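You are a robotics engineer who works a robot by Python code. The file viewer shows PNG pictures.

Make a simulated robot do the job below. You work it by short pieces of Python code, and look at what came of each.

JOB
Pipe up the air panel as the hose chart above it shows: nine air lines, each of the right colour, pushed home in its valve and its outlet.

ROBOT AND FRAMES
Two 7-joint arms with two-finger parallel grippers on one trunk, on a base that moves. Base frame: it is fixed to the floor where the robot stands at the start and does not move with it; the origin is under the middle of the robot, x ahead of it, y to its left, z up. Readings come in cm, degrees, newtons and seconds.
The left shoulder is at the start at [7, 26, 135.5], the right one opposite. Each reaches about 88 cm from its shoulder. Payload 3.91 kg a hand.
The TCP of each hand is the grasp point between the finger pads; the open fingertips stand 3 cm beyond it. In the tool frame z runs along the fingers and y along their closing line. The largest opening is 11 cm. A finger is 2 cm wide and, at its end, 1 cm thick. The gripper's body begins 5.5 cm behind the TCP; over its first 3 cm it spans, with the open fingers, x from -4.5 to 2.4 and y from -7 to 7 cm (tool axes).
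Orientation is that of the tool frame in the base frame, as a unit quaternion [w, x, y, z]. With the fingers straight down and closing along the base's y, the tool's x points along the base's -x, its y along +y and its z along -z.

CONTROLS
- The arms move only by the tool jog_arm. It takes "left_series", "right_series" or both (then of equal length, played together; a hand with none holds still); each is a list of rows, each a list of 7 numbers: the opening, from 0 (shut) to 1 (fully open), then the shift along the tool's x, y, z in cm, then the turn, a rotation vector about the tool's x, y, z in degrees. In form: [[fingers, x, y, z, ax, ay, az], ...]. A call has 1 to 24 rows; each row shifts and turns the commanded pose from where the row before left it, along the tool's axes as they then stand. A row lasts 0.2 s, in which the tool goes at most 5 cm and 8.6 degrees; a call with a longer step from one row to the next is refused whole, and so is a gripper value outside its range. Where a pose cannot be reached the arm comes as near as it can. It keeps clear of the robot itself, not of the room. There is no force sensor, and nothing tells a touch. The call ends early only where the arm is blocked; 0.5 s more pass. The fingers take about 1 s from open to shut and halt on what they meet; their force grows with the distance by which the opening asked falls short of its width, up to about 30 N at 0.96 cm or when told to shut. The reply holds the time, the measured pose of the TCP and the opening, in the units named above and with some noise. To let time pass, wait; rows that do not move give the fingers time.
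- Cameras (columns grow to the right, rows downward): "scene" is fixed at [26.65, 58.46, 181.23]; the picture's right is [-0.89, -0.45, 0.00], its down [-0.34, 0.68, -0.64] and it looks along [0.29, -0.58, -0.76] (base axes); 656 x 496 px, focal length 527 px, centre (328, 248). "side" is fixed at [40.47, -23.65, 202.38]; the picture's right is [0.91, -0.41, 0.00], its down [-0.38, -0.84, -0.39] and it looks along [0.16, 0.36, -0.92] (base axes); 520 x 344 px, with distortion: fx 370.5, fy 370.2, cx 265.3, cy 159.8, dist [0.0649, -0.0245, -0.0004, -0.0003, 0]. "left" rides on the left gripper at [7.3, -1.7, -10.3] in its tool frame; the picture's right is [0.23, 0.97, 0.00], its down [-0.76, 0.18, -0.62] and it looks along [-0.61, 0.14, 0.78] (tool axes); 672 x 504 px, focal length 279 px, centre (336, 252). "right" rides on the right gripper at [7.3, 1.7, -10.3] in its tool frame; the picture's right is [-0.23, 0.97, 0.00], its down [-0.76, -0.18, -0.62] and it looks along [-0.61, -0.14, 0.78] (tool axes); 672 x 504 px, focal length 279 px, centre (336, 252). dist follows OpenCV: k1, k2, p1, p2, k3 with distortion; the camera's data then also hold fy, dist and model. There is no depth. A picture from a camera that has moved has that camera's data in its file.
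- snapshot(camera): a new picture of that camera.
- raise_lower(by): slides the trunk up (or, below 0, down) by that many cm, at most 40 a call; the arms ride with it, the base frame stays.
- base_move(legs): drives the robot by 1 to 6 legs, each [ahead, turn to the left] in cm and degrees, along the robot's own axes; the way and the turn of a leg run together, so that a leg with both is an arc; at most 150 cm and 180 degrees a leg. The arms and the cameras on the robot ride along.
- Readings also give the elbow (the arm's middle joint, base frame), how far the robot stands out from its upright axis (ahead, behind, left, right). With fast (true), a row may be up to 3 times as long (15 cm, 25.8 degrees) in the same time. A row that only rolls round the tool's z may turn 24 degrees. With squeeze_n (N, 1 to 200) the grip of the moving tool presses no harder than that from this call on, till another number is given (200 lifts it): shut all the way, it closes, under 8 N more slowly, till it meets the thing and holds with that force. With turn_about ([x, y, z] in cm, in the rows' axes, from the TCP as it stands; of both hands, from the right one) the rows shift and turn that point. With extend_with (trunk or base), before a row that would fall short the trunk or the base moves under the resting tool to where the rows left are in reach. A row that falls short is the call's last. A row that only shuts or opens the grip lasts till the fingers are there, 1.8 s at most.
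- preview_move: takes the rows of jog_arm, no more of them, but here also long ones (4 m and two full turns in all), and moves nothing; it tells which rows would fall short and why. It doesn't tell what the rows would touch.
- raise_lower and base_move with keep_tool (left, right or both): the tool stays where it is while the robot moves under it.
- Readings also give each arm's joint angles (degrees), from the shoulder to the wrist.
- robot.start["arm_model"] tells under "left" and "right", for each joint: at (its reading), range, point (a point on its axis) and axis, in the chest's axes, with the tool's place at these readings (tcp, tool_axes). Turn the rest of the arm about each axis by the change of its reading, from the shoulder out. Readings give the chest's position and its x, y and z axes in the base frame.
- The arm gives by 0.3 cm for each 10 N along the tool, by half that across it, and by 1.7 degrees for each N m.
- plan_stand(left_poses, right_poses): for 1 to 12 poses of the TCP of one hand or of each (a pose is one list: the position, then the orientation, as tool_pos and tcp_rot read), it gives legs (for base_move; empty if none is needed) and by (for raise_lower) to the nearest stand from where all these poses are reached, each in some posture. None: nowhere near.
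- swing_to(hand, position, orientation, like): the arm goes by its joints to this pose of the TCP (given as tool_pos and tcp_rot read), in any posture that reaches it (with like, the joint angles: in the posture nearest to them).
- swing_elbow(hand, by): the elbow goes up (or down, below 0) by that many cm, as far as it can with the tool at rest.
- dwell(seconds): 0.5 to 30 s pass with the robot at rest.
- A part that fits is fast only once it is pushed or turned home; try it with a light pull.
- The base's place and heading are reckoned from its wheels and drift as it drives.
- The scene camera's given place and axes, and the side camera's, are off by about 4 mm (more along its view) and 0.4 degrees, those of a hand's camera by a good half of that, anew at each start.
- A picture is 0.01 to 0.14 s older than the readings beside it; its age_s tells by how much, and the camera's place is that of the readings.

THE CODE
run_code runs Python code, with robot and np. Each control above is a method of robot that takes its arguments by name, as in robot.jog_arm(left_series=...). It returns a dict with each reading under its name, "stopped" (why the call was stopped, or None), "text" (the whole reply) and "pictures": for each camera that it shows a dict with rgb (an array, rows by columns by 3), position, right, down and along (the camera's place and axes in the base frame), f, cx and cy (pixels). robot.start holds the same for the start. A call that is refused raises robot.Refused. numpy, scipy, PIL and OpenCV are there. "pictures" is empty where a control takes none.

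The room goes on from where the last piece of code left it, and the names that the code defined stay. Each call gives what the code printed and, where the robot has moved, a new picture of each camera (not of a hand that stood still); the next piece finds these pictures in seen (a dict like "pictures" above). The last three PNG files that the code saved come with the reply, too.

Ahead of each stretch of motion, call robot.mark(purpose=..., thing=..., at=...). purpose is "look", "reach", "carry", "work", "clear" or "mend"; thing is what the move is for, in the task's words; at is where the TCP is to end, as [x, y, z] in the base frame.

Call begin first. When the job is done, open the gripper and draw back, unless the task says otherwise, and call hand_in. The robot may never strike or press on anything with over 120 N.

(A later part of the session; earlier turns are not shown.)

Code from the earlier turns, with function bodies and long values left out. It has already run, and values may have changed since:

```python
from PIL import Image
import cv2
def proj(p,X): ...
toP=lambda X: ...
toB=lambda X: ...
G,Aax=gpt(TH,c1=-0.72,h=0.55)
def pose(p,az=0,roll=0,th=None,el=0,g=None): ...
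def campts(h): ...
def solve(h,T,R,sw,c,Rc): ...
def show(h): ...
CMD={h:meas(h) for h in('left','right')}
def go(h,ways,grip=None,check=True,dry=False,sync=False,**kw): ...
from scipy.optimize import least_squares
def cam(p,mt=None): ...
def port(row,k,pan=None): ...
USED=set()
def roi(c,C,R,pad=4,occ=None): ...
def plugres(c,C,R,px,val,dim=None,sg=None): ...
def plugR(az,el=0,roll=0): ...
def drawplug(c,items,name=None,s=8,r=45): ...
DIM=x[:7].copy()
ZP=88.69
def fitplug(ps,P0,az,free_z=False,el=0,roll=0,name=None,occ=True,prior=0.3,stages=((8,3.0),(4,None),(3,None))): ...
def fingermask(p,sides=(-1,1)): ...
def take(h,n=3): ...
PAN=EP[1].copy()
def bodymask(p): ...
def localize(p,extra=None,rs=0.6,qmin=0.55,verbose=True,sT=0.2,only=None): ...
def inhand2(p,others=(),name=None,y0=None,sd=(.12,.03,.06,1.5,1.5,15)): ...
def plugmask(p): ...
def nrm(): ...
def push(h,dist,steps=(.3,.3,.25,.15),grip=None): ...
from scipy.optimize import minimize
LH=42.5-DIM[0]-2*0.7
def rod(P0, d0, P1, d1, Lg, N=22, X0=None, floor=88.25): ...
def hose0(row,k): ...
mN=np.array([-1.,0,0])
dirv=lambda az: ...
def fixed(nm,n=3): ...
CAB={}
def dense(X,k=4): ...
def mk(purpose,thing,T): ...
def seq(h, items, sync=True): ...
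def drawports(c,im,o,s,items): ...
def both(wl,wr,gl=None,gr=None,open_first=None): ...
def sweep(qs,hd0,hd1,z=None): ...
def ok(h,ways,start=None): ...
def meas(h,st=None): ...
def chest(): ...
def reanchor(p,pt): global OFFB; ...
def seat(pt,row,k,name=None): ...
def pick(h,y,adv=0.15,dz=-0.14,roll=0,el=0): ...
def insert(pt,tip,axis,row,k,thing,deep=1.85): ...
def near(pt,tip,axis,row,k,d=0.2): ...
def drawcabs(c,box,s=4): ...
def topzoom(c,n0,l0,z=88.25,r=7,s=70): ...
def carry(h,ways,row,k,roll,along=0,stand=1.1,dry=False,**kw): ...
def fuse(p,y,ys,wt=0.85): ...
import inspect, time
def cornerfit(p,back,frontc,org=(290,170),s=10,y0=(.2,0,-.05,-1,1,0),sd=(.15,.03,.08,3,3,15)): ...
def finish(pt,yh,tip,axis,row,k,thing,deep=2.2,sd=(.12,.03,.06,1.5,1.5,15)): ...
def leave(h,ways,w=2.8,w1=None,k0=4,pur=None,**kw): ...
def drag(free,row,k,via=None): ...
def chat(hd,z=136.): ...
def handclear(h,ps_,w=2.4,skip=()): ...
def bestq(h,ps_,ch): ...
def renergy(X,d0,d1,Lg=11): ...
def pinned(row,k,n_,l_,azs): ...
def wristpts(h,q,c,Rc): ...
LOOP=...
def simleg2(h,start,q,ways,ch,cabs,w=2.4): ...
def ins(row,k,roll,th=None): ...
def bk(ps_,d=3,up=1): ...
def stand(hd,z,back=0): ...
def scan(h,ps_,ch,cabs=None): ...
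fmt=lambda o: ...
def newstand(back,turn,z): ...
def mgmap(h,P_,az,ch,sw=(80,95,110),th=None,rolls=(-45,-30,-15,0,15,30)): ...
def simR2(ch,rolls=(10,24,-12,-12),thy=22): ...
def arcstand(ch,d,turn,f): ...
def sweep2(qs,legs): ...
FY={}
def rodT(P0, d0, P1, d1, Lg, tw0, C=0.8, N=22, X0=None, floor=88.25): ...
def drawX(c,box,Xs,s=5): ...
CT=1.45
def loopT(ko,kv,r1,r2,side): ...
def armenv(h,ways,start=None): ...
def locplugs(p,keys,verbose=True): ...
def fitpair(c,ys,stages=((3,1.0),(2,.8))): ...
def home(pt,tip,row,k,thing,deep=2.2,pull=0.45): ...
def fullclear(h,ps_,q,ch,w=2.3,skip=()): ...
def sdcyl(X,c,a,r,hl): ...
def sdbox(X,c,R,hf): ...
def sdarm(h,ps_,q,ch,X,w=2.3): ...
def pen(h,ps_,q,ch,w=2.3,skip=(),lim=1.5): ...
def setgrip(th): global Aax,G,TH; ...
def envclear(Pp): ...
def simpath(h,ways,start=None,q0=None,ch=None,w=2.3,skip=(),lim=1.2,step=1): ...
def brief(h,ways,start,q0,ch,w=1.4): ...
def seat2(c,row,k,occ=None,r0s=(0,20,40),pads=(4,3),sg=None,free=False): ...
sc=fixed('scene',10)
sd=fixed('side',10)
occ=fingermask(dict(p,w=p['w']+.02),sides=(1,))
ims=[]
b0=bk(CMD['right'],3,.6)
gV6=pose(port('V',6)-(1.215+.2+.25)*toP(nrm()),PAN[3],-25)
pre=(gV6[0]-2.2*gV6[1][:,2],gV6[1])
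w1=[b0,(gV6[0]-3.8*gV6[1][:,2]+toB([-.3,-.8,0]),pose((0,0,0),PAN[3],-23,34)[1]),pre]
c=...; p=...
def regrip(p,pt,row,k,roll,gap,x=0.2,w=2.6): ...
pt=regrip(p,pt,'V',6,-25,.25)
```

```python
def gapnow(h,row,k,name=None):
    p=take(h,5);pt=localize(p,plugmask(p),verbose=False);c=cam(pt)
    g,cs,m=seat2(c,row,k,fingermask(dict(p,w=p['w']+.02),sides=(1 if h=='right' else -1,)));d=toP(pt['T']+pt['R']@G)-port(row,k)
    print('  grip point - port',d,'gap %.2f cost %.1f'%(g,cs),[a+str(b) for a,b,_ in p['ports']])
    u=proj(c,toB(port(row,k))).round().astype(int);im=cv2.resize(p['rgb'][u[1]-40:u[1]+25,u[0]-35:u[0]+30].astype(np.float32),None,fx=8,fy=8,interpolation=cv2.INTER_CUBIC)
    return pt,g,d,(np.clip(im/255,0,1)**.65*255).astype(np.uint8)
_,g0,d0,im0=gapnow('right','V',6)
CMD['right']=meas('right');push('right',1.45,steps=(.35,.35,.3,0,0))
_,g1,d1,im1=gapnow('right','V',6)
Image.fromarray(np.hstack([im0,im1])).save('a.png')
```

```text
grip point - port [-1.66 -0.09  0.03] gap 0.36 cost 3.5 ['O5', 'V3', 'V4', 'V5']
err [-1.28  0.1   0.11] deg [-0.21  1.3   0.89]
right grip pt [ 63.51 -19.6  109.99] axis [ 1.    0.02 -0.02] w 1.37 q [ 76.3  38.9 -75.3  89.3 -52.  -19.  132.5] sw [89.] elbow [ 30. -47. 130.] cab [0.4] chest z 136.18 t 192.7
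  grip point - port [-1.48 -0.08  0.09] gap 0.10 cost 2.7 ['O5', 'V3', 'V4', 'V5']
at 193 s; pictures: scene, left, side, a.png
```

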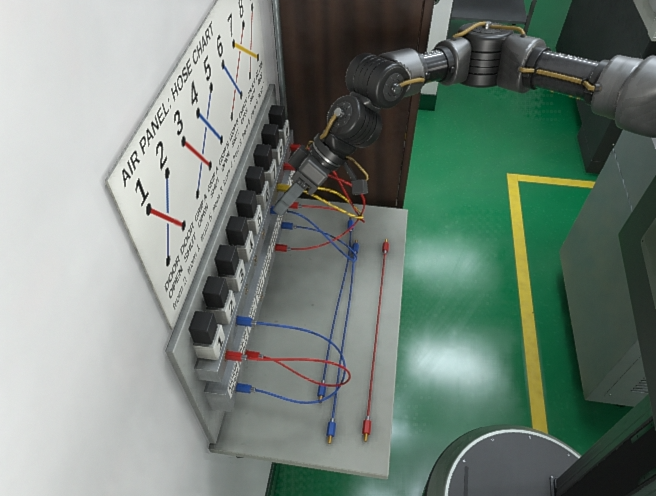

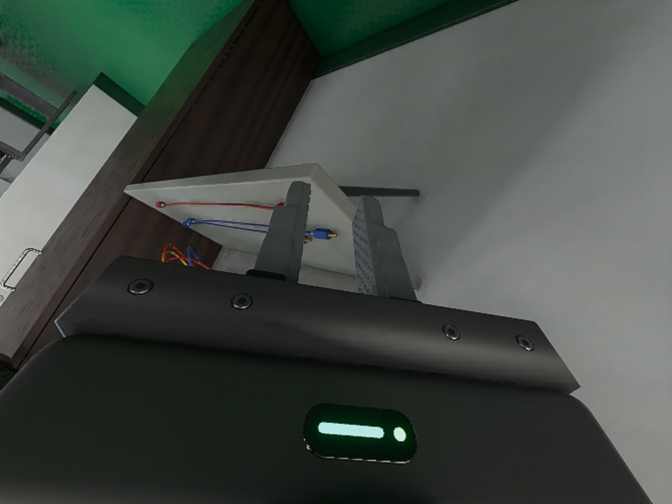

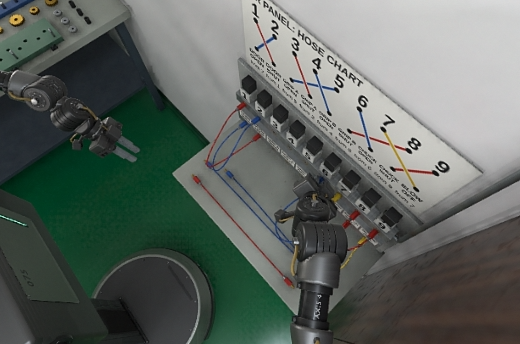

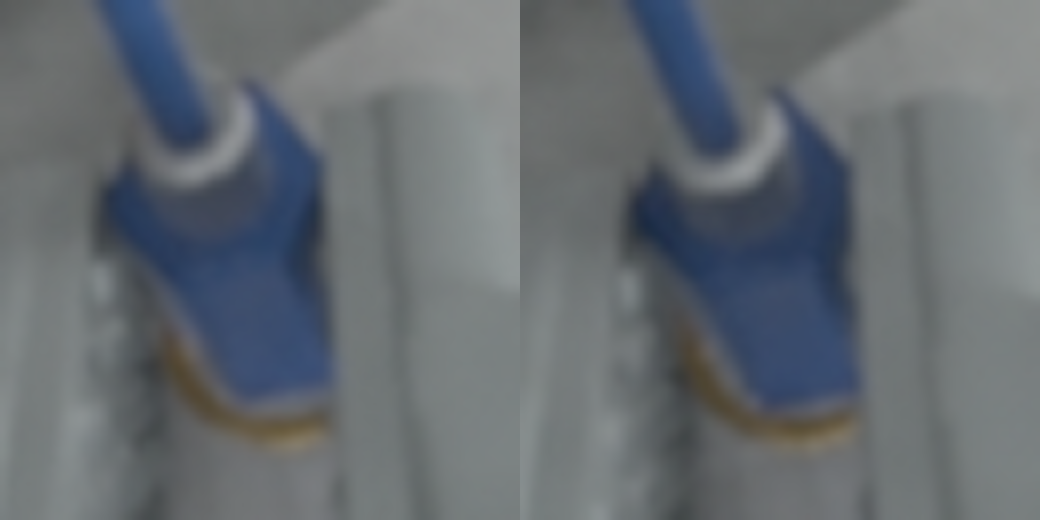

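```python
push('right',-1.28-.4,steps=(.5,.3,.2))
_,g2,d2,im2=gapnow('right','V',6)
Image.fromarray(np.hstack([im0,im1,im2])).save('a.png')
```

```text
err [0.27 0.18 0.07] deg [ 0.01 -0.23 -0.15]
right grip pt [ 63.45 -19.55 110.  ] axis [1.   0.   0.01] w 1.37 q [ 75.3  40.4 -74.7  93.  -50.8 -22.  133.7] sw [88.] elbow [ 29. -47. 129.] cab [0.1] chest z 136.32 t 193.7
  grip point - port [-1.52 -0.03  0.04] gap 0.26 cost 3.4 ['O5', 'V3', 'V4', 'V5']
at 194 s; pictures: scene, left, side, a.png
```

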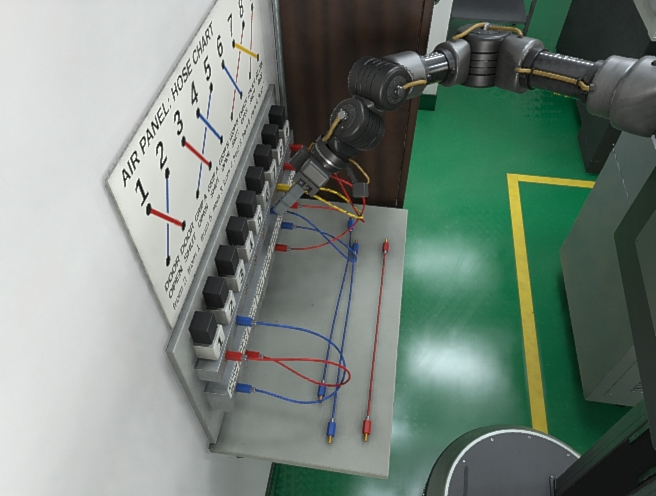

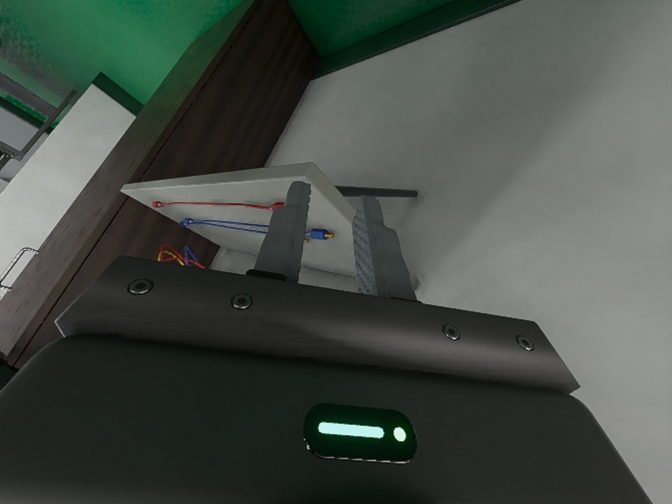

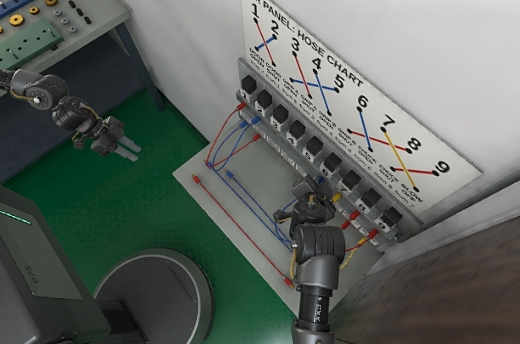

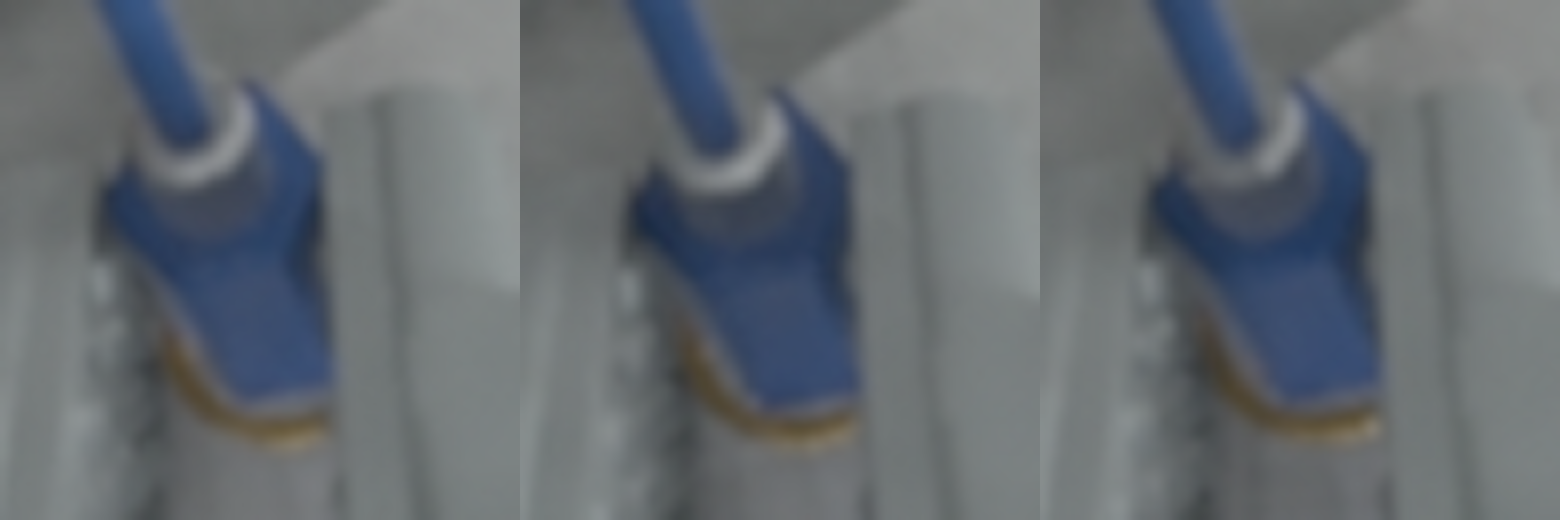

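```python
NS=22;DS=LH/NS
def dragstep(X,P0,d0,Wp,mu,muh,Nf=None,Lg=11,eps=.03):
    # X: nodes from the held plug's hose start to the free plug's nose (NS+3 nodes)
    M=len(X);wt=np.full(M,DS/Lg**3);wt[-3:]+=np.array([.15,.6,.25])*Wp/Lg**3;fl=np.full(M,88.23);fl[-3:]=88.69;kb=np.ones(M-1);kb[0]=2;kb[-1]=25;kb[-2]=2
    mus=np.full(M,muh);mus[-3:]=mu;Xp=X.copy();kf=.3
    on=lambda Y:1/(1+np.exp(-(Y[:,0]-37.9)/.15))
    def E(x,Nf,sup):
        Y=np.r_[[P0-DS*d0,P0],x.reshape(-1,3)];D2=Y[2:]-2*Y[1:-1]+Y[:-2];e=.5*(kb[:,None]*D2**2).sum()/DS**3;g=np.zeros_like(Y);q=kb[:,None]*D2/DS**3;g[2:]+=q;g[1:-1]-=2*q;g[:-2]+=q
        D=np.diff(Y,axis=0);L=np.linalg.norm(D,axis=1);e+=.5*4*((L-DS)**2).sum();q=4*((L-DS)/L)[:,None]*D;g[1:]+=q;g[:-1]-=q
        Z=Y[1:];gz=g[1:];e+=wt@Z[:,2];gz[:,2]+=wt;pn=np.minimum(Z[:,2]-fl,0)*sup;e+=.5*kf*(pn**2).sum();gz[:,2]+=kf*pn
        d=Z[:,:2]-Xp[:,:2];s=np.sqrt((d*d).sum(1)+eps**2);e+=(mus*Nf*s).sum();gz[:,:2]+=(mus*Nf/s)[:,None]*d
        return e,g[2:].ravel()
    Y=X.copy();Y[1:]+=(P0-X[0])*np.linspace(1,0,M-1)[:,None]**2;Y[0]=P0
    for it in range(2):
        sup=((X[:,0]>37.9)&(X[:,1]<18.5)&(X[:,2]>87.6)).astype(float)
        if Nf is None: Nf=wt*(X[:,2]<fl+.1)
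        s=minimize(E,Y[1:].ravel(),args=(Nf,sup),jac=True,method='L-BFGS-B',options=dict(maxiter=700,maxcor=30,ftol=1e-13,gtol=2e-6));Y[1:]=s.x.reshape(-1,3)
        Nf=kf*np.maximum(fl-Y[:,2],0)*sup
    return Y,Nf
def dragsim(free,path,Wp,mu=.6,muh=.6,step=3.):
    # free: (n,l,az) of the far plug; path: [(n,l,z,az)] of the held plug's centre
    path=np.array(path,float);P0=path[0,:3]-2*dirv(path[0,3]);e=np.array([free[0],free[1],ZP])-2*dirv(free[2])
    X=np.r_[np.linspace(P0,e,NS+1),[e+DS*dirv(free[2]),e+2*DS*dirv(free[2])]];X[3:-5,2]=88.23;Nf=None;hist=[]
    for a,b in zip(path[:-1],path[1:]):
        n=int(np.ceil(max(np.linalg.norm(b[:3]-a[:3])/step,abs(b[3]-a[3])/15)))
        for s in np.linspace(0,1,n+1)[1:]:
            c=a+(b-a)*s;X,Nf=dragstep(X,c[:3]-2*dirv(c[3]),-dirv(c[3]),Wp,mu,muh,Nf);hist.append(X)
    d=X[-1]-X[-3];d/=np.linalg.norm(d);C=X[-3]+2*d
    return (C[0],C[1],np.degrees(np.arctan2(d[1],d[0])),C[2]),hist
hm_=lambda k:(*(port('O',k)-[1.2,0,0]),.6)
CASES={'L2':((56.3,2.9,90),[(55.2,-39.5,ZP,-84),(54.5,-39,94,-78),(54,-37,98.5,-40),(58.6,-38.1,99,0),hm_(9)],(55.06,-4.07,84.4)),
 'L6':((46.3,3.5,90),[(46.1,-39.1,ZP,-90),(45.8,-39.1,93.5,-84),(46.3,-37.6,99.3,-30),(58.6,-31.9,99,0),hm_(8)],(45.79,-1.17,92.2)),
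 'L8':((40.2,3.3,90),[(40.9,-39.3,ZP,-90),(41,-39,93,-86),(48.5,-33,100.8,-45),(55,-23,101.5,-12),(58.6,-19.6,99,0),hm_(6)],(40.02,3.72,86.6))}
t0=time.time()
for Wp in(15,50):
    for k,(fr,pa,obs) in CASES.items(): print(Wp,k,np.round(dragsim(fr,pa,Wp)[0],1),obs,round(time.time()-t0))
```

```text
15 L2 [54.2 -4.4 84.7 88.7] (55.06, -4.07, 84.4) 6
15 L6 [ 45.   -0.7 101.1  88.7] (45.79, -1.17, 92.2) 10
15 L8 [40.2  3.8 89.2 88.7] (40.02, 3.72, 86.6) 15
50 L2 [55.1 -2.9 84.8 88.6] (55.06, -4.07, 84.4) 20
50 L6 [45.7  0.3 95.6 88.6] (45.79, -1.17, 92.2) 25
50 L8 [40.2  3.4 87.8 88.6] (40.02, 3.72, 86.6) 31
at 194 s; pictures: none, as the robot has not moved
```

```python
WPL=28
ST0={'L4':((51.35,-37.5,-85),(51.33,5.05,ZP,90)),'L5':((49.5,-30.6,-91),(48.45,12,ZP,90)),'L7':((42.5,-31.95,-90),(42.15,10.8,ZP,90))}
def tryc(line,k,mids,show=True):
    fr,st=ST0[line];res,hist=dragsim(fr,[st]+mids+[(*(port('O',k)-[6.3,0,0]),0),hm_(k)],WPL,step=4);X=hist[-1]
    if show: print(line,'O%d'%k,mids,'\n   ->',np.round(res,1),'min n on the way %.1f, min z %.1f'%(min(H[:,0].min() for H in hist),min(H[:,2].min() for H in hist)),X[:23:3,:].round().astype(int).tolist())
    return res,hist
RES={}
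RES['a']=tryc('L5',3,[(45,12,92,88),(37,16,95,80),(42,4,99,35)])
RES['b']=tryc('L5',5,[(45,11,92,88),(34,9,95,80),(42,-4,99,35)])
RES['c']=tryc('L4',3,[(46,6,92,88),(33,14,95,80),(42,4,99,35)])
RES['d']=tryc('L4',5,[(46,5,92,88),(31,8,95,80),(42,-4,99,35)])
RES['e']=tryc('L7',4,[(42,9,93,85),(47,-2,99,35)])
```

```text
L5 O3 [(45, 12, 92, 88), (37, 16, 95, 80), (42, 4, 99, 35)] 
   -> [ 48.4 -24.  -55.2  88.7] min n on the way 32.4, min z 88.2 [[62, -1, 99], [57, -1, 98], [52, -1, 95], [48, -3, 92], [45, -6, 90], [43, -11, 88], [44, -16, 88], [46, -21, 89]]
L5 O5 [(45, 11, 92, 88), (34, 9, 95, 80), (42, -4, 99, 35)] 
   -> [ 49.9 -29.  -34.9  88.7] min n on the way 31.5, min z 88.2 [[62, -13, 99], [57, -13, 98], [52, -12, 96], [48, -12, 93], [44, -14, 90], [42, -18, 88], [43, -23, 88], [47, -27, 89]]
L4 O3 [(46, 6, 92, 88), (33, 14, 95, 80), (42, 4, 99, 35)] 
   -> [ 47.2 -24.8 -60.8  88.7] min n on the way 31.7, min z 88.1 [[62, -1, 99], [57, -1, 98], [52, -2, 95], [48, -3, 92], [45, -7, 90], [43, -11, 88], [43, -17, 88], [45, -21, 89]]
L4 O5 [(46, 5, 92, 88), (31, 8, 95, 80), (42, -4, 99, 35)] 
   -> [ 48.5 -29.1 -40.4  88.7] min n on the way 30.3, min z 87.9 [[62, -13, 99], [57, -13, 98], [52, -12, 95], [48, -11, 93], [44, -13, 90], [41, -18, 88], [42, -23, 88], [46, -27, 89]]
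L7 O4 [(42, 9, 93, 85), (47, -2, 99, 35)] 
   -> [ 42.9 -34.9 -89.4  88.7] min n on the way 37.5, min z 88.2 [[62, -7, 99], [57, -8, 98], [53, -9, 95], [49, -12, 92], [46, -16, 89], [44, -21, 88], [43, -26, 88], [43, -31, 89]]
at 194 s; pictures: none, as the robot has not moved
```

```python
sc=fixed('scene',6);sd=fixed('side',6)
def hosecost(X,col):
    tot=0
    for c in(sc,sd):
        f=c['rgb'].astype(float);m={'r':(f[...,0]-f[...,1]>25),'b':(f[...,2]-f[...,0]>18),'y':(f[...,0]-f[...,2]>35)&(f[...,0]-f[...,1]<35)}[col]
        D=cv2.distanceTransform((~m).astype(np.uint8),cv2.DIST_L2,3);u=proj(c,toB(dense(X,2))).round().astype(int);tot+=np.minimum(D[u[:,1],u[:,0]],4).mean()
    return tot/2
for nm,ko,kv,col in(('L0',2,1,'r'),('L1',1,2,'b')):
    X0=rod(hose0('O',ko),mN,hose0('V',kv),mN,11);best=None
    for tw in(-240,-160,-80,0,60,120,170,210,250):
        X=rodT(hose0('O',ko),mN,hose0('V',kv),mN,11,np.radians(tw),C=CT,X0=X0);cs=hosecost(X,col)
        if best is None or cs<best[0]: best=(cs,tw,X)
    print(nm,best[:2],best[2][::2].round(1).tolist());CAB[nm]=best[2]
Image.fromarray(np.hstack([drawX(sd,(190,90,290,190),[CAB['L0'],CAB['L1']],7),drawX(sc,(230,310,360,410),[CAB['L0'],CAB['L1']],7)])).save('a.png')
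ch=chest()
for th in(38,45,50):
    a=pose((48.45,11.85,ZP),90,0,th);q,mg=solve('right',*a,95,*ch);X=toP(a[0]+campts('right')@a[1].T)
    sh=next(d for d in np.arange(0,9,.5) if min([9]+[v for k,v in pen('right',pose((48.45,11.85-d,ZP),90,0,th),q,ch,lim=0).items() if k[2:] in('hou','fla','fin','cam')])>=0)
    print(th,int(mg),'camera low %.1f'%X[:,2].min(),'push',sh,pen('right',a,q,ch,lim=.5))
```

```text
L0 (np.float32(0.5893185), 250) [[61.5, 5.1, 99.0], [58.2, 5.8, 98.4], [55.0, 6.9, 97.3], [51.7, 7.8, 96.6], [48.3, 8.0, 97.3], [46.2, 7.7, 100.0], [46.5, 7.4, 103.4], [48.7, 7.8, 106.1], [51.6, 8.7, 107.8], [54.7, 9.8, 108.9], [58.0, 10.8, 109.6], [61.5, 11.3, 109.9]]
L1 (np.float32(0.28515655), 120) [[61.5, 11.3, 99.0], [58.0, 11.5, 98.5], [54.7, 11.6, 97.4], [51.4, 10.8, 96.4], [48.7, 8.7, 96.4], [47.4, 5.8, 97.8], [48.0, 3.6, 100.4], [49.9, 2.8, 103.2], [52.4, 3.0, 105.7], [55.1, 3.8, 107.7], [58.1, 4.7, 109.3], [61.5, 5.1, 109.9]]
38 25 camera low 92.4 push 5.5 {'L1j6': -0.4, 'L1fla': -2.7, 'L1hou': -1.9, 'L0hou': -0.7}
45 28 camera low 90.6 push 4.0 {'L1fla': -1.3, 'L1hou': -0.5, 'L0hou': -0.3}
50 30 camera low 89.3 push 2.5 {'L1fla': -0.3, 'L1hou': -1.1, 'L0hou': 0.5}
at 194 s; pictures: a.png
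```

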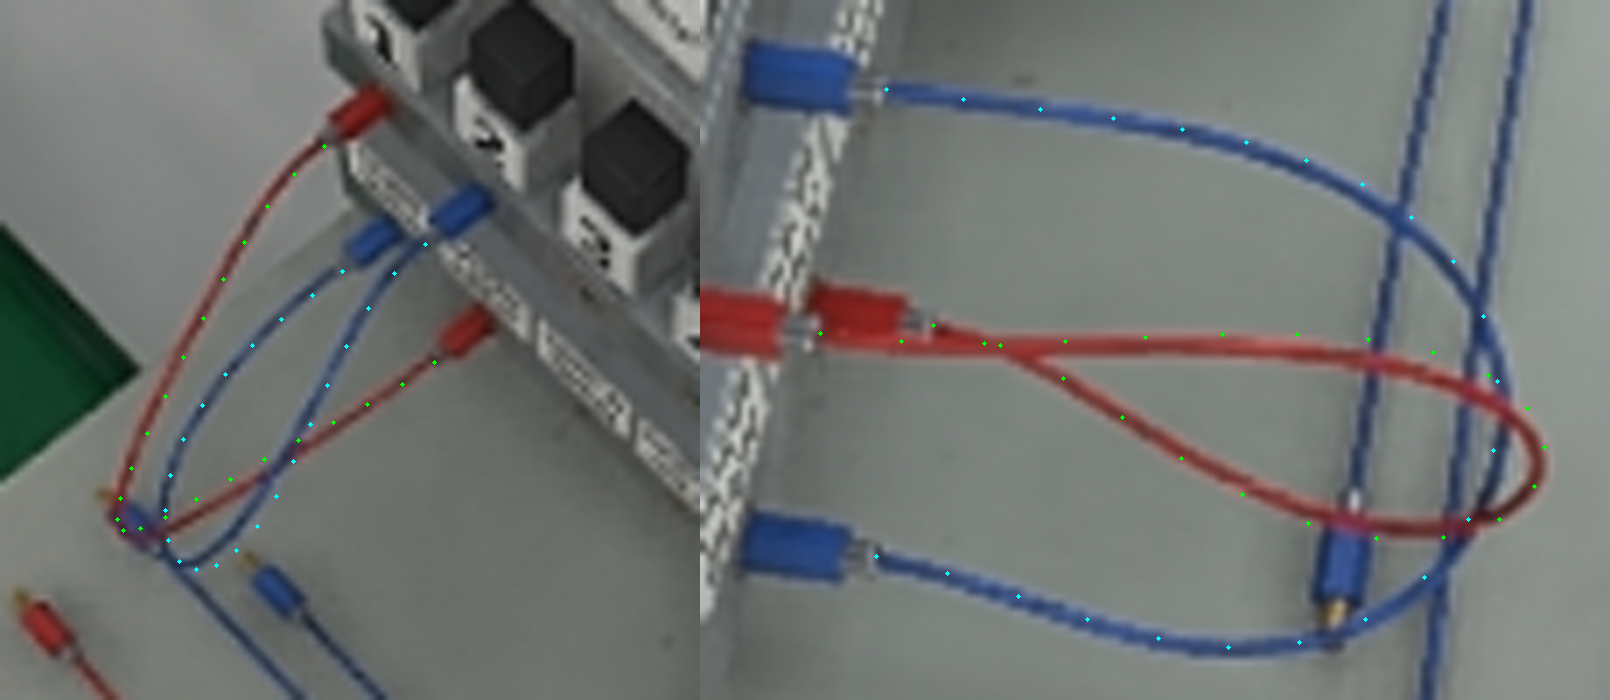

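```python
RES['f']=tryc('L5',5,[(45.5,9.5,90.5,88),(31,13,94,82),(40,-4,99,35)])
print('   at the far point',next(np.round(H[-2],1) for H in RES['f'][1] if H[0,0]<31.5 ))
RES['g']=tryc('L5',5,[(45.5,9.5,90.5,88),(27,10,94,82),(38,-6,99,35)])
print('   at the far point',next(np.round(H[-2],1) for H in RES['g'][1] if H[0,0]<27.5 ))
RES['h']=tryc('L5',5,[(45.5,9.5,90.5,88),(30,15,94,82),(38,-2,103,35),(50,-11,104,5)])
RES['i']=tryc('L4',3,[(47,4,91.5,88),(35,15,95,80),(42,4,99,35)])
RES['j']=tryc('L4',3,[(47,4,91.5,88),(33,18,95,80),(42,4,99,35)])
```

```text
L5 O5 [(45.5, 9.5, 90.5, 88), (31, 13, 94, 82), (40, -4, 99, 35)] 
   -> [ 47.8 -25.2 -38.2  88.7] min n on the way 28.3, min z 87.2 [[62, -13, 99], [57, -12, 98], [52, -10, 96], [48, -9, 93], [44, -10, 90], [41, -14, 89], [42, -19, 88], [45, -23, 89]]
   at the far point [ 47.1 -24.7  88.7]
L5 O5 [(45.5, 9.5, 90.5, 88), (27, 10, 94, 82), (38, -6, 99, 35)] 
   -> [ 47.2 -25.9 -41.5  88.7] min n on the way 26.6, min z 87.0 [[62, -13, 99], [57, -12, 98], [52, -11, 96], [48, -9, 93], [44, -10, 90], [41, -14, 89], [41, -19, 88], [44, -23, 89]]
   at the far point [ 46.7 -25.5  88.7]
L5 O5 [(45.5, 9.5, 90.5, 88), (30, 15, 94, 82), (38, -2, 103, 35), (50, -11, 104, 5)] 
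   -> [ 46.8 -22.8 -44.5  88.7] min n on the way 28.2, min z 87.7 [[62, -13, 99], [57, -12, 98], [53, -10, 96], [49, -7, 93], [44, -7, 91], [41, -11, 89], [41, -16, 88], [44, -20, 89]]
L4 O3 [(47, 4, 91.5, 88), (35, 15, 95, 80), (42, 4, 99, 35)] 
   -> [ 47.5 -24.5 -59.4  88.7] min n on the way 32.1, min z 88.2 [[62, -1, 99], [57, -1, 98], [52, -2, 95], [48, -3, 92], [45, -6, 90], [43, -11, 88], [44, -16, 88], [46, -21, 89]]
L4 O3 [(47, 4, 91.5, 88), (33, 18, 95, 80), (42, 4, 99, 35)] 
   -> [ 46.3 -21.4 -56.1  88.7] min n on the way 30.4, min z 87.6 [[62, -1, 99], [57, -1, 98], [52, 0, 95], [48, -1, 92], [44, -4, 90], [42, -8, 88], [42, -13, 88], [44, -18, 89]]
at 194 s; pictures: none, as the robot has not moved
```

```python
w1=[bk(CMD['right'],3,.6),pose((60.3,-13,112),7,-24)]
w2=[pose((55,-6,106),42,-18),pose((52,0,94.5),82,-3),pose((51.33,4.0,90.7),90)]
_=simpath('right',w1+w2+[pose((51.33,4.95,ZP),90)],start=CMD['right'],w=2.4,step=2)
assert ok('right',w1+w2)
mk('reach','blue air line',pose((51.33,5,ZP),90)[0])
leave('right',w1,w=2.6)
def seats(h,items,name='a.png',s=6):
    p=take(h,6);pt=localize(p,verbose=False);c=cam(pt);ims=[];print('ports',[a+str(b) for a,b,_ in p['ports']],toP(pt['T']-p['T']))
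    for row,k in items:
        g,cs,m=seat2(c,row,k,bodymask(p));print('  %s%d gap %.2f cost %.1f'%(row,k,g,cs));im=drawplug(c,[m],s=s,r=32);im=(np.clip(im/255,0,1)**.7*255).astype(np.uint8);drawports(c,im,(proj(c,m[0])-32).round(),s,[(row,k)]);ims.append(im)
    Image.fromarray(np.hstack(ims)).save(name);return pt
pt=seats('right',[('V',6),('V',7),('V',8),('O',7)])
sc=fixed('scene',10);sd=fixed('side',10)
for nm,cc in(('scene',sc),('side',sd)): print(nm,' '.join('%s%d %.2f(%.0f)'%(r_,k,*seat2(cc,r_,k,pads=(3,2),sg=.8,r0s=(0,30))[:2]) for r_,k in sorted(USED)))
```

```text
[ 62.  -20.4 111.7] mg 30(j5) sw 88 hand 6.6 arm 3.5 {}
   [ 60.1 -13.2 111.7] mg 28(j5) sw 88 hand 7.5 arm 4.1 {}
   [ 57.9  -9.9 109.3] mg 31(j5) sw 88 hand 7.5 arm 3.9 {}
   [ 55.9  -7.1 106.7] mg 33(j5) sw 89 hand 7.2 arm 3.6 {}
   [ 54.4  -4.7 103.4] mg 35(j5) sw 91 hand 7.1 arm 4.0 {}
   [53.3 -2.6 99.6] mg 37(j5) sw 94 hand 7.1 arm 5.5 {}
   [52.3 -0.6 95.7] mg 39(j5) sw 98 hand 7.5 arm 8.3 {'L3cam': 0.5}
   [51.3  4.2 90.3] mg 34(j2) sw 102 hand 6.0 arm 7.7 {}
   [51.3  4.9 88.7] mg 32(j2) sw 103 hand 4.3 arm 7.7 {}
err [ 0.06  0.09 -0.05]
right grip pt [ 60.35 -12.9  111.95] axis [ 0.99  0.12 -0.  ] w 2.54 q [ 78.2  35.7 -75.2  98.8 -55.9 -23.1 138.8] sw [88.] elbow [ 31. -45. 130.] cab [1.] chest z 136.04 t 195.6
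ports ['O3', 'O4', 'O5', 'V3', 'V4', 'V5'] [-0.02 -0.04  0.13]
  V6 gap 0.16 cost 6.1
  V7 gap -0.04 cost 8.6
  V8 gap 0.03 cost 5.8
  O7 gap 0.09 cost 2.7
scene O1 0.16(2) O2 0.37(28) O6 0.24(2) O7 0.05(2) O8 0.23(4) O9 0.43(27) V1 0.04(11) V2 0.14(3) V6 0.27(6) V7 0.27(14) V8 0.28(3) V9 0.57(4)
side O1 0.12(6) O2 0.16(4) O6 -0.07(3) O7 0.16(13) O8 0.09(13) O9 0.25(10) V1 -0.01(3) V2 0.13(3) V6 0.13(2) V7 0.05(3) V8 0.12(6) V9 0.35(8)
at 196 s; pictures: scene, right, side, a.png
```

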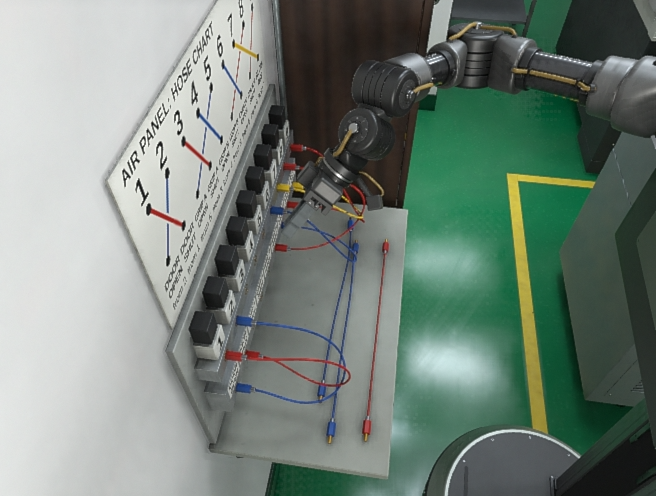

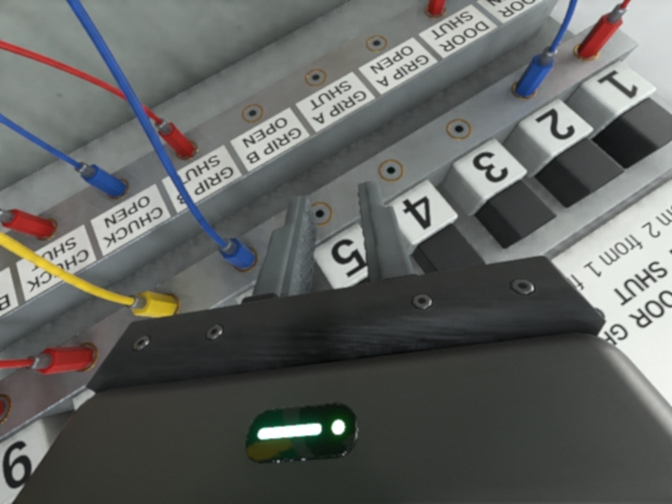

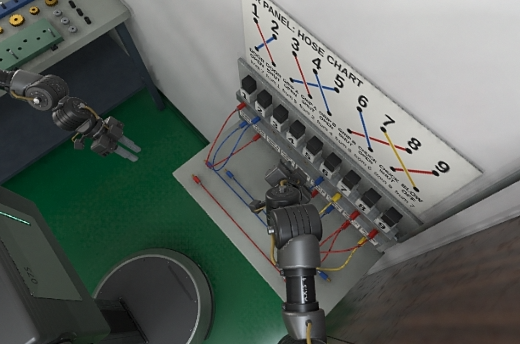

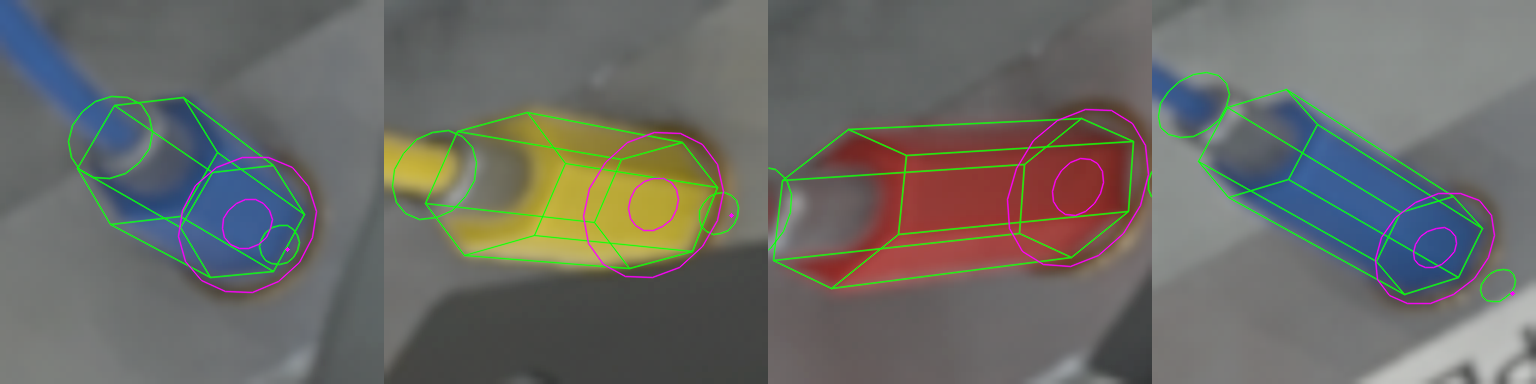

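```python
w2=[pose((55,-5.5,106),42,-18),pose((52,1,95),80,-3),pose((51.33,4.2,90.7),90)]
go('right',w2,grip=2.4/11,sync=True)
p=take('right');sd=fixed('side',5)
t=locplugs(p,['L4L','L5L','L7L']);y=fitplug([p],FY['L4L'][:3],90,name='a.png');y=fuse(p,y,FY['L4L'])
```

```text
err [0.2  0.06 0.1 ] deg [-0.26 -0.22  0.24]
right grip pt [51.54  4.25 90.79] axis [-0.  1. -0.] w 2.37 q [ 70.8  11.4 -98.1  66.5 -42.2  11.5  50.8] sw [102.] elbow [ 35. -30. 123.] cab [10.9] chest z 135.61 t 198.8
plug [51.44  5.01 88.69 90.65  0.    0.  ] rms 1.89
plug [48.6  12.41 88.69 91.44  0.    0.  ] rms 1.27
plug [42.46 10.67 88.69 90.12  0.    0.  ] rms 3.52
true - reading [-0.16 -0.11  0.04] res [-0.02 -0.01 -0.03  0.    0.03  0.08  0.05  0.   -0.04]
plug [51.44  5.01 88.69 90.65  0.    0.  ] rms 1.89
fused [51.45  5.05 88.67 90.65  0.    0.  ]
at 199 s; pictures: scene, right, side, a.png
```

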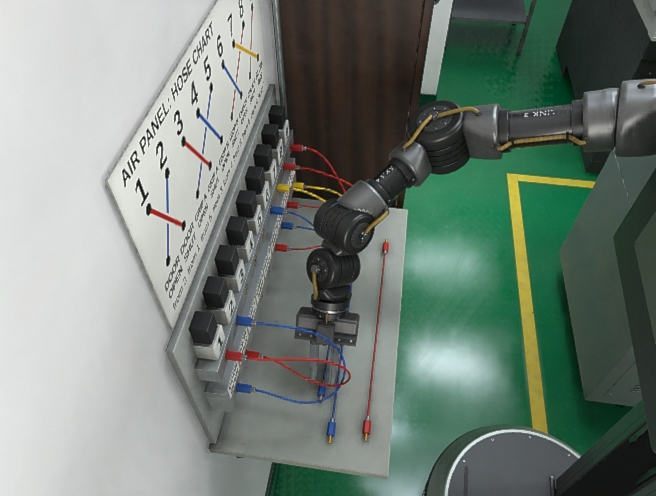

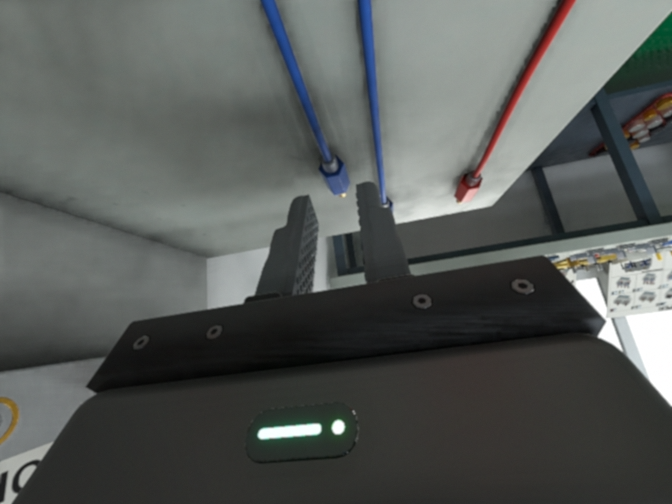

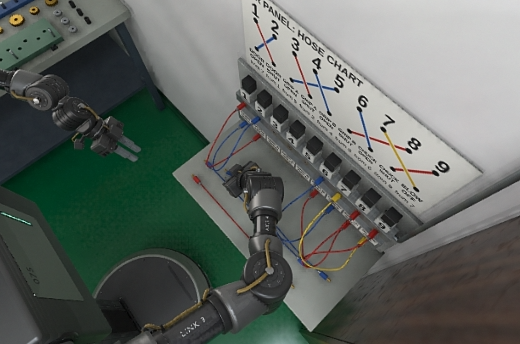

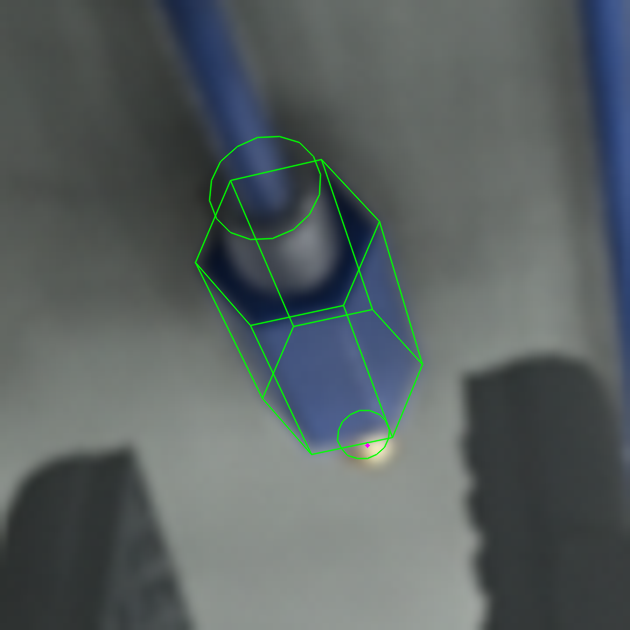

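```python
S=fixed('scene');D=fixed('side');p=take('right')
Image.fromarray(cv2.resize(S['rgb'].astype(np.uint8),None,fx=2,fy=2,interpolation=cv2.INTER_CUBIC)).save('a.png')
Image.fromarray(cv2.resize(D['rgb'].astype(np.uint8),None,fx=2.5,fy=2.5,interpolation=cv2.INTER_CUBIC)).save('b.png')
Image.fromarray(cv2.resize(p['rgb'].astype(np.uint8),None,fx=2,fy=2,interpolation=cv2.INTER_CUBIC)).save('c.png')
show('right');show('left')
```

```text
right grip pt [51.54  4.25 90.79] axis [-0.  1. -0.] w 2.37 q [ 70.8  11.4 -98.1  66.5 -42.2  11.5  50.8] sw [102.] elbow [ 35. -30. 123.] cab [10.9] chest z 135.61 t 198.8
left grip pt [33.15 27.85 93.79] axis [ 0.69 -0.72 -0.  ] w 2.58 q [ 23.9  72.1 -59.  127.7 -32.  -16.3  78.9] sw [104.] elbow [ 12.  63. 123.] cab [82.3] chest z 135.61 t 198.8
at 199 s; pictures: a.png, b.png, c.png
```

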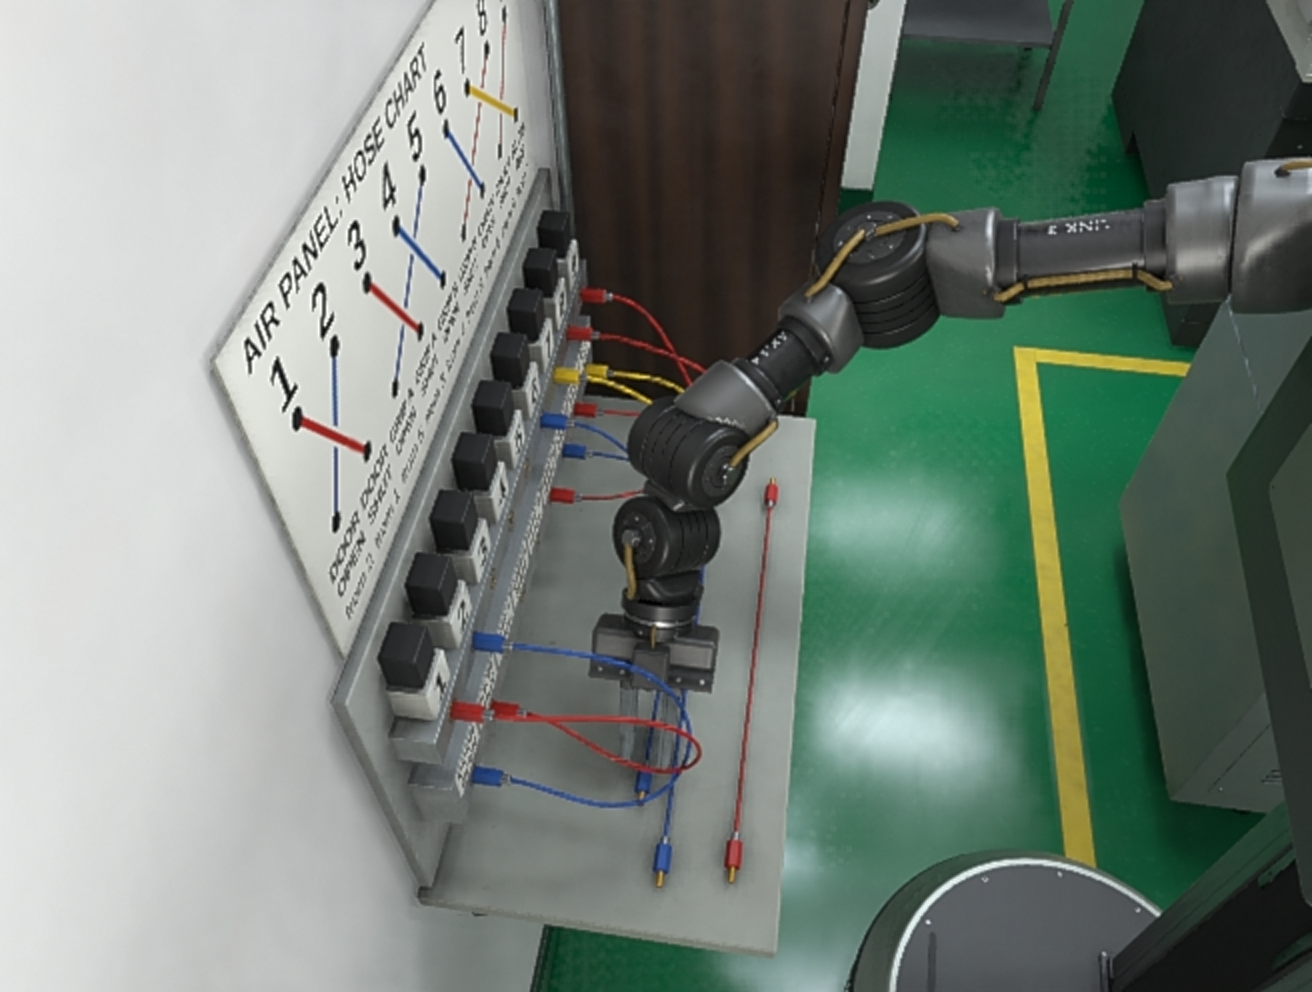

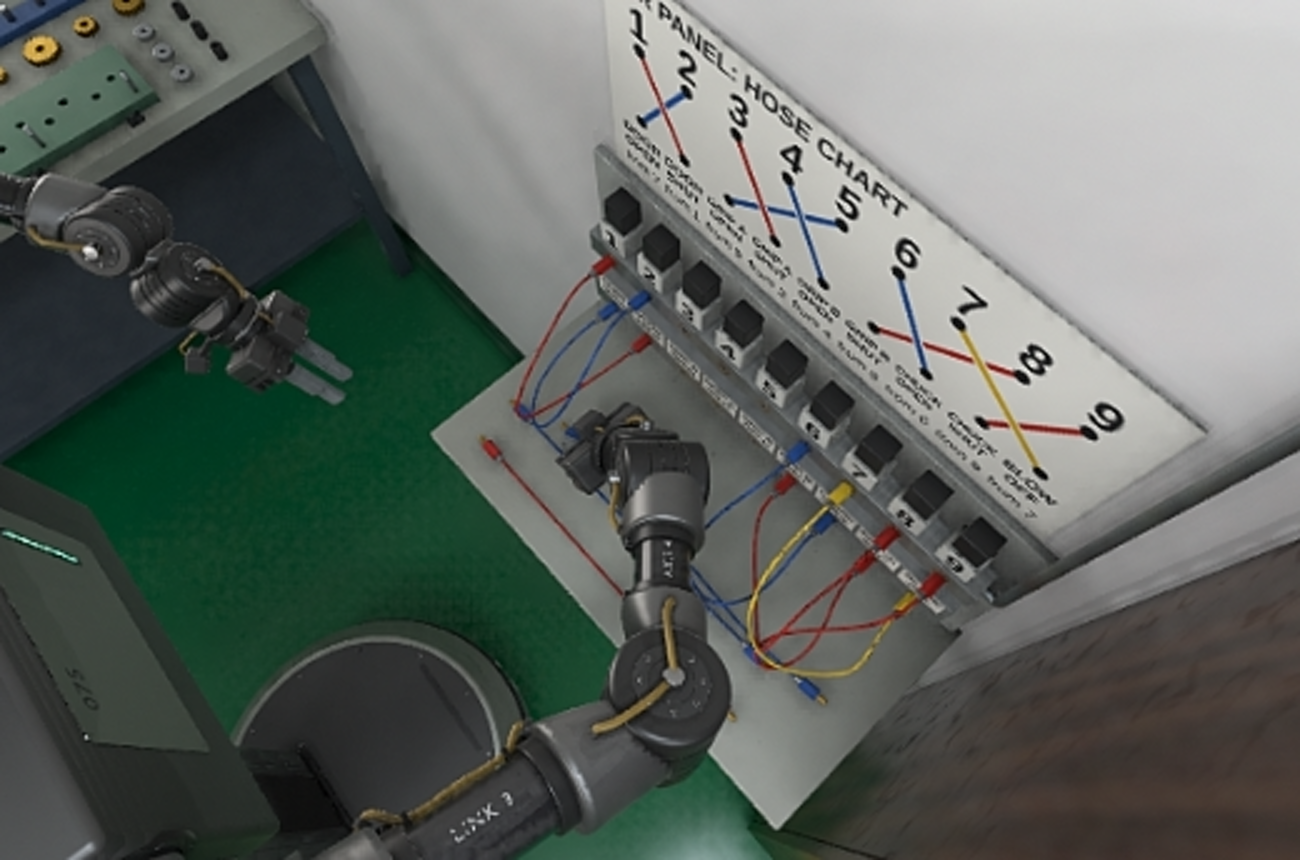

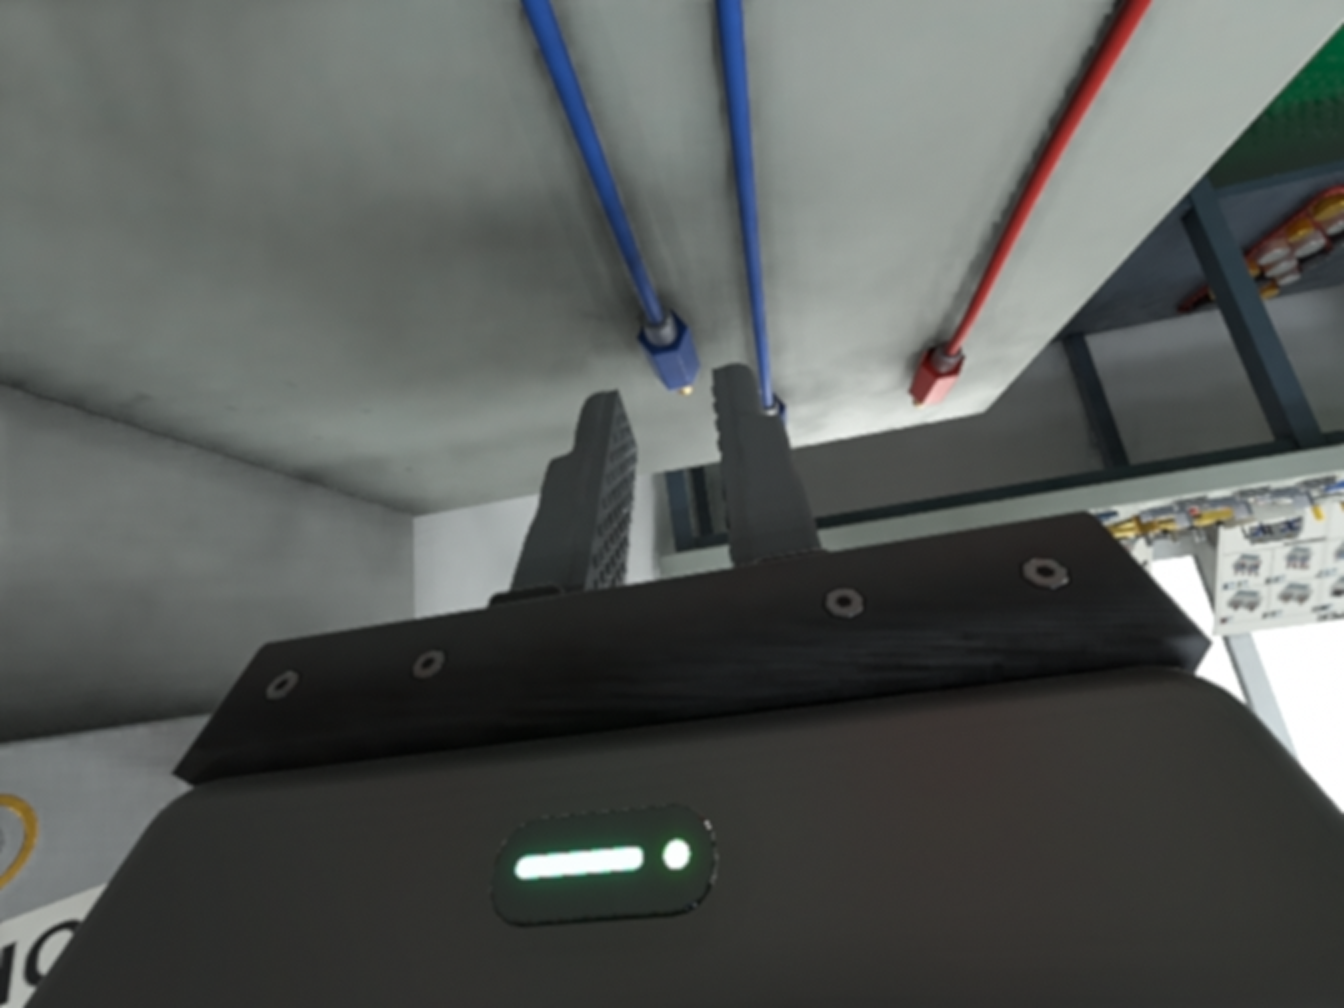

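```python
mk('reach','blue air line (GRIP A OPEN to valve 5), outlet end',pose(y[:3],y[3])[0])
yh=pick('right',y,adv=-0.15,dz=-0.05)
```

```text
err [-0.17 -0.04 -0.06] deg [ 0.19 -0.21 -0.38]
right grip pt [51.3   4.87 88.57] axis [-0.  1.  0.] w 1.36 q [ 68.6   9.6 -98.7  62.7 -40.6  12.4  48.8] sw [102.] elbow [ 35. -29. 121.] cab [12.2] chest z 135.61 t 200.3
  in hand [ 0.1   0.01  0.06 -0.13  0.21 -0.68] rms 1.80 tip(grip fr) [2.71 0.   0.07] tip(panel) [51.29  7.58 88.64]
at 200 s; pictures: scene, right, side, a.png
```

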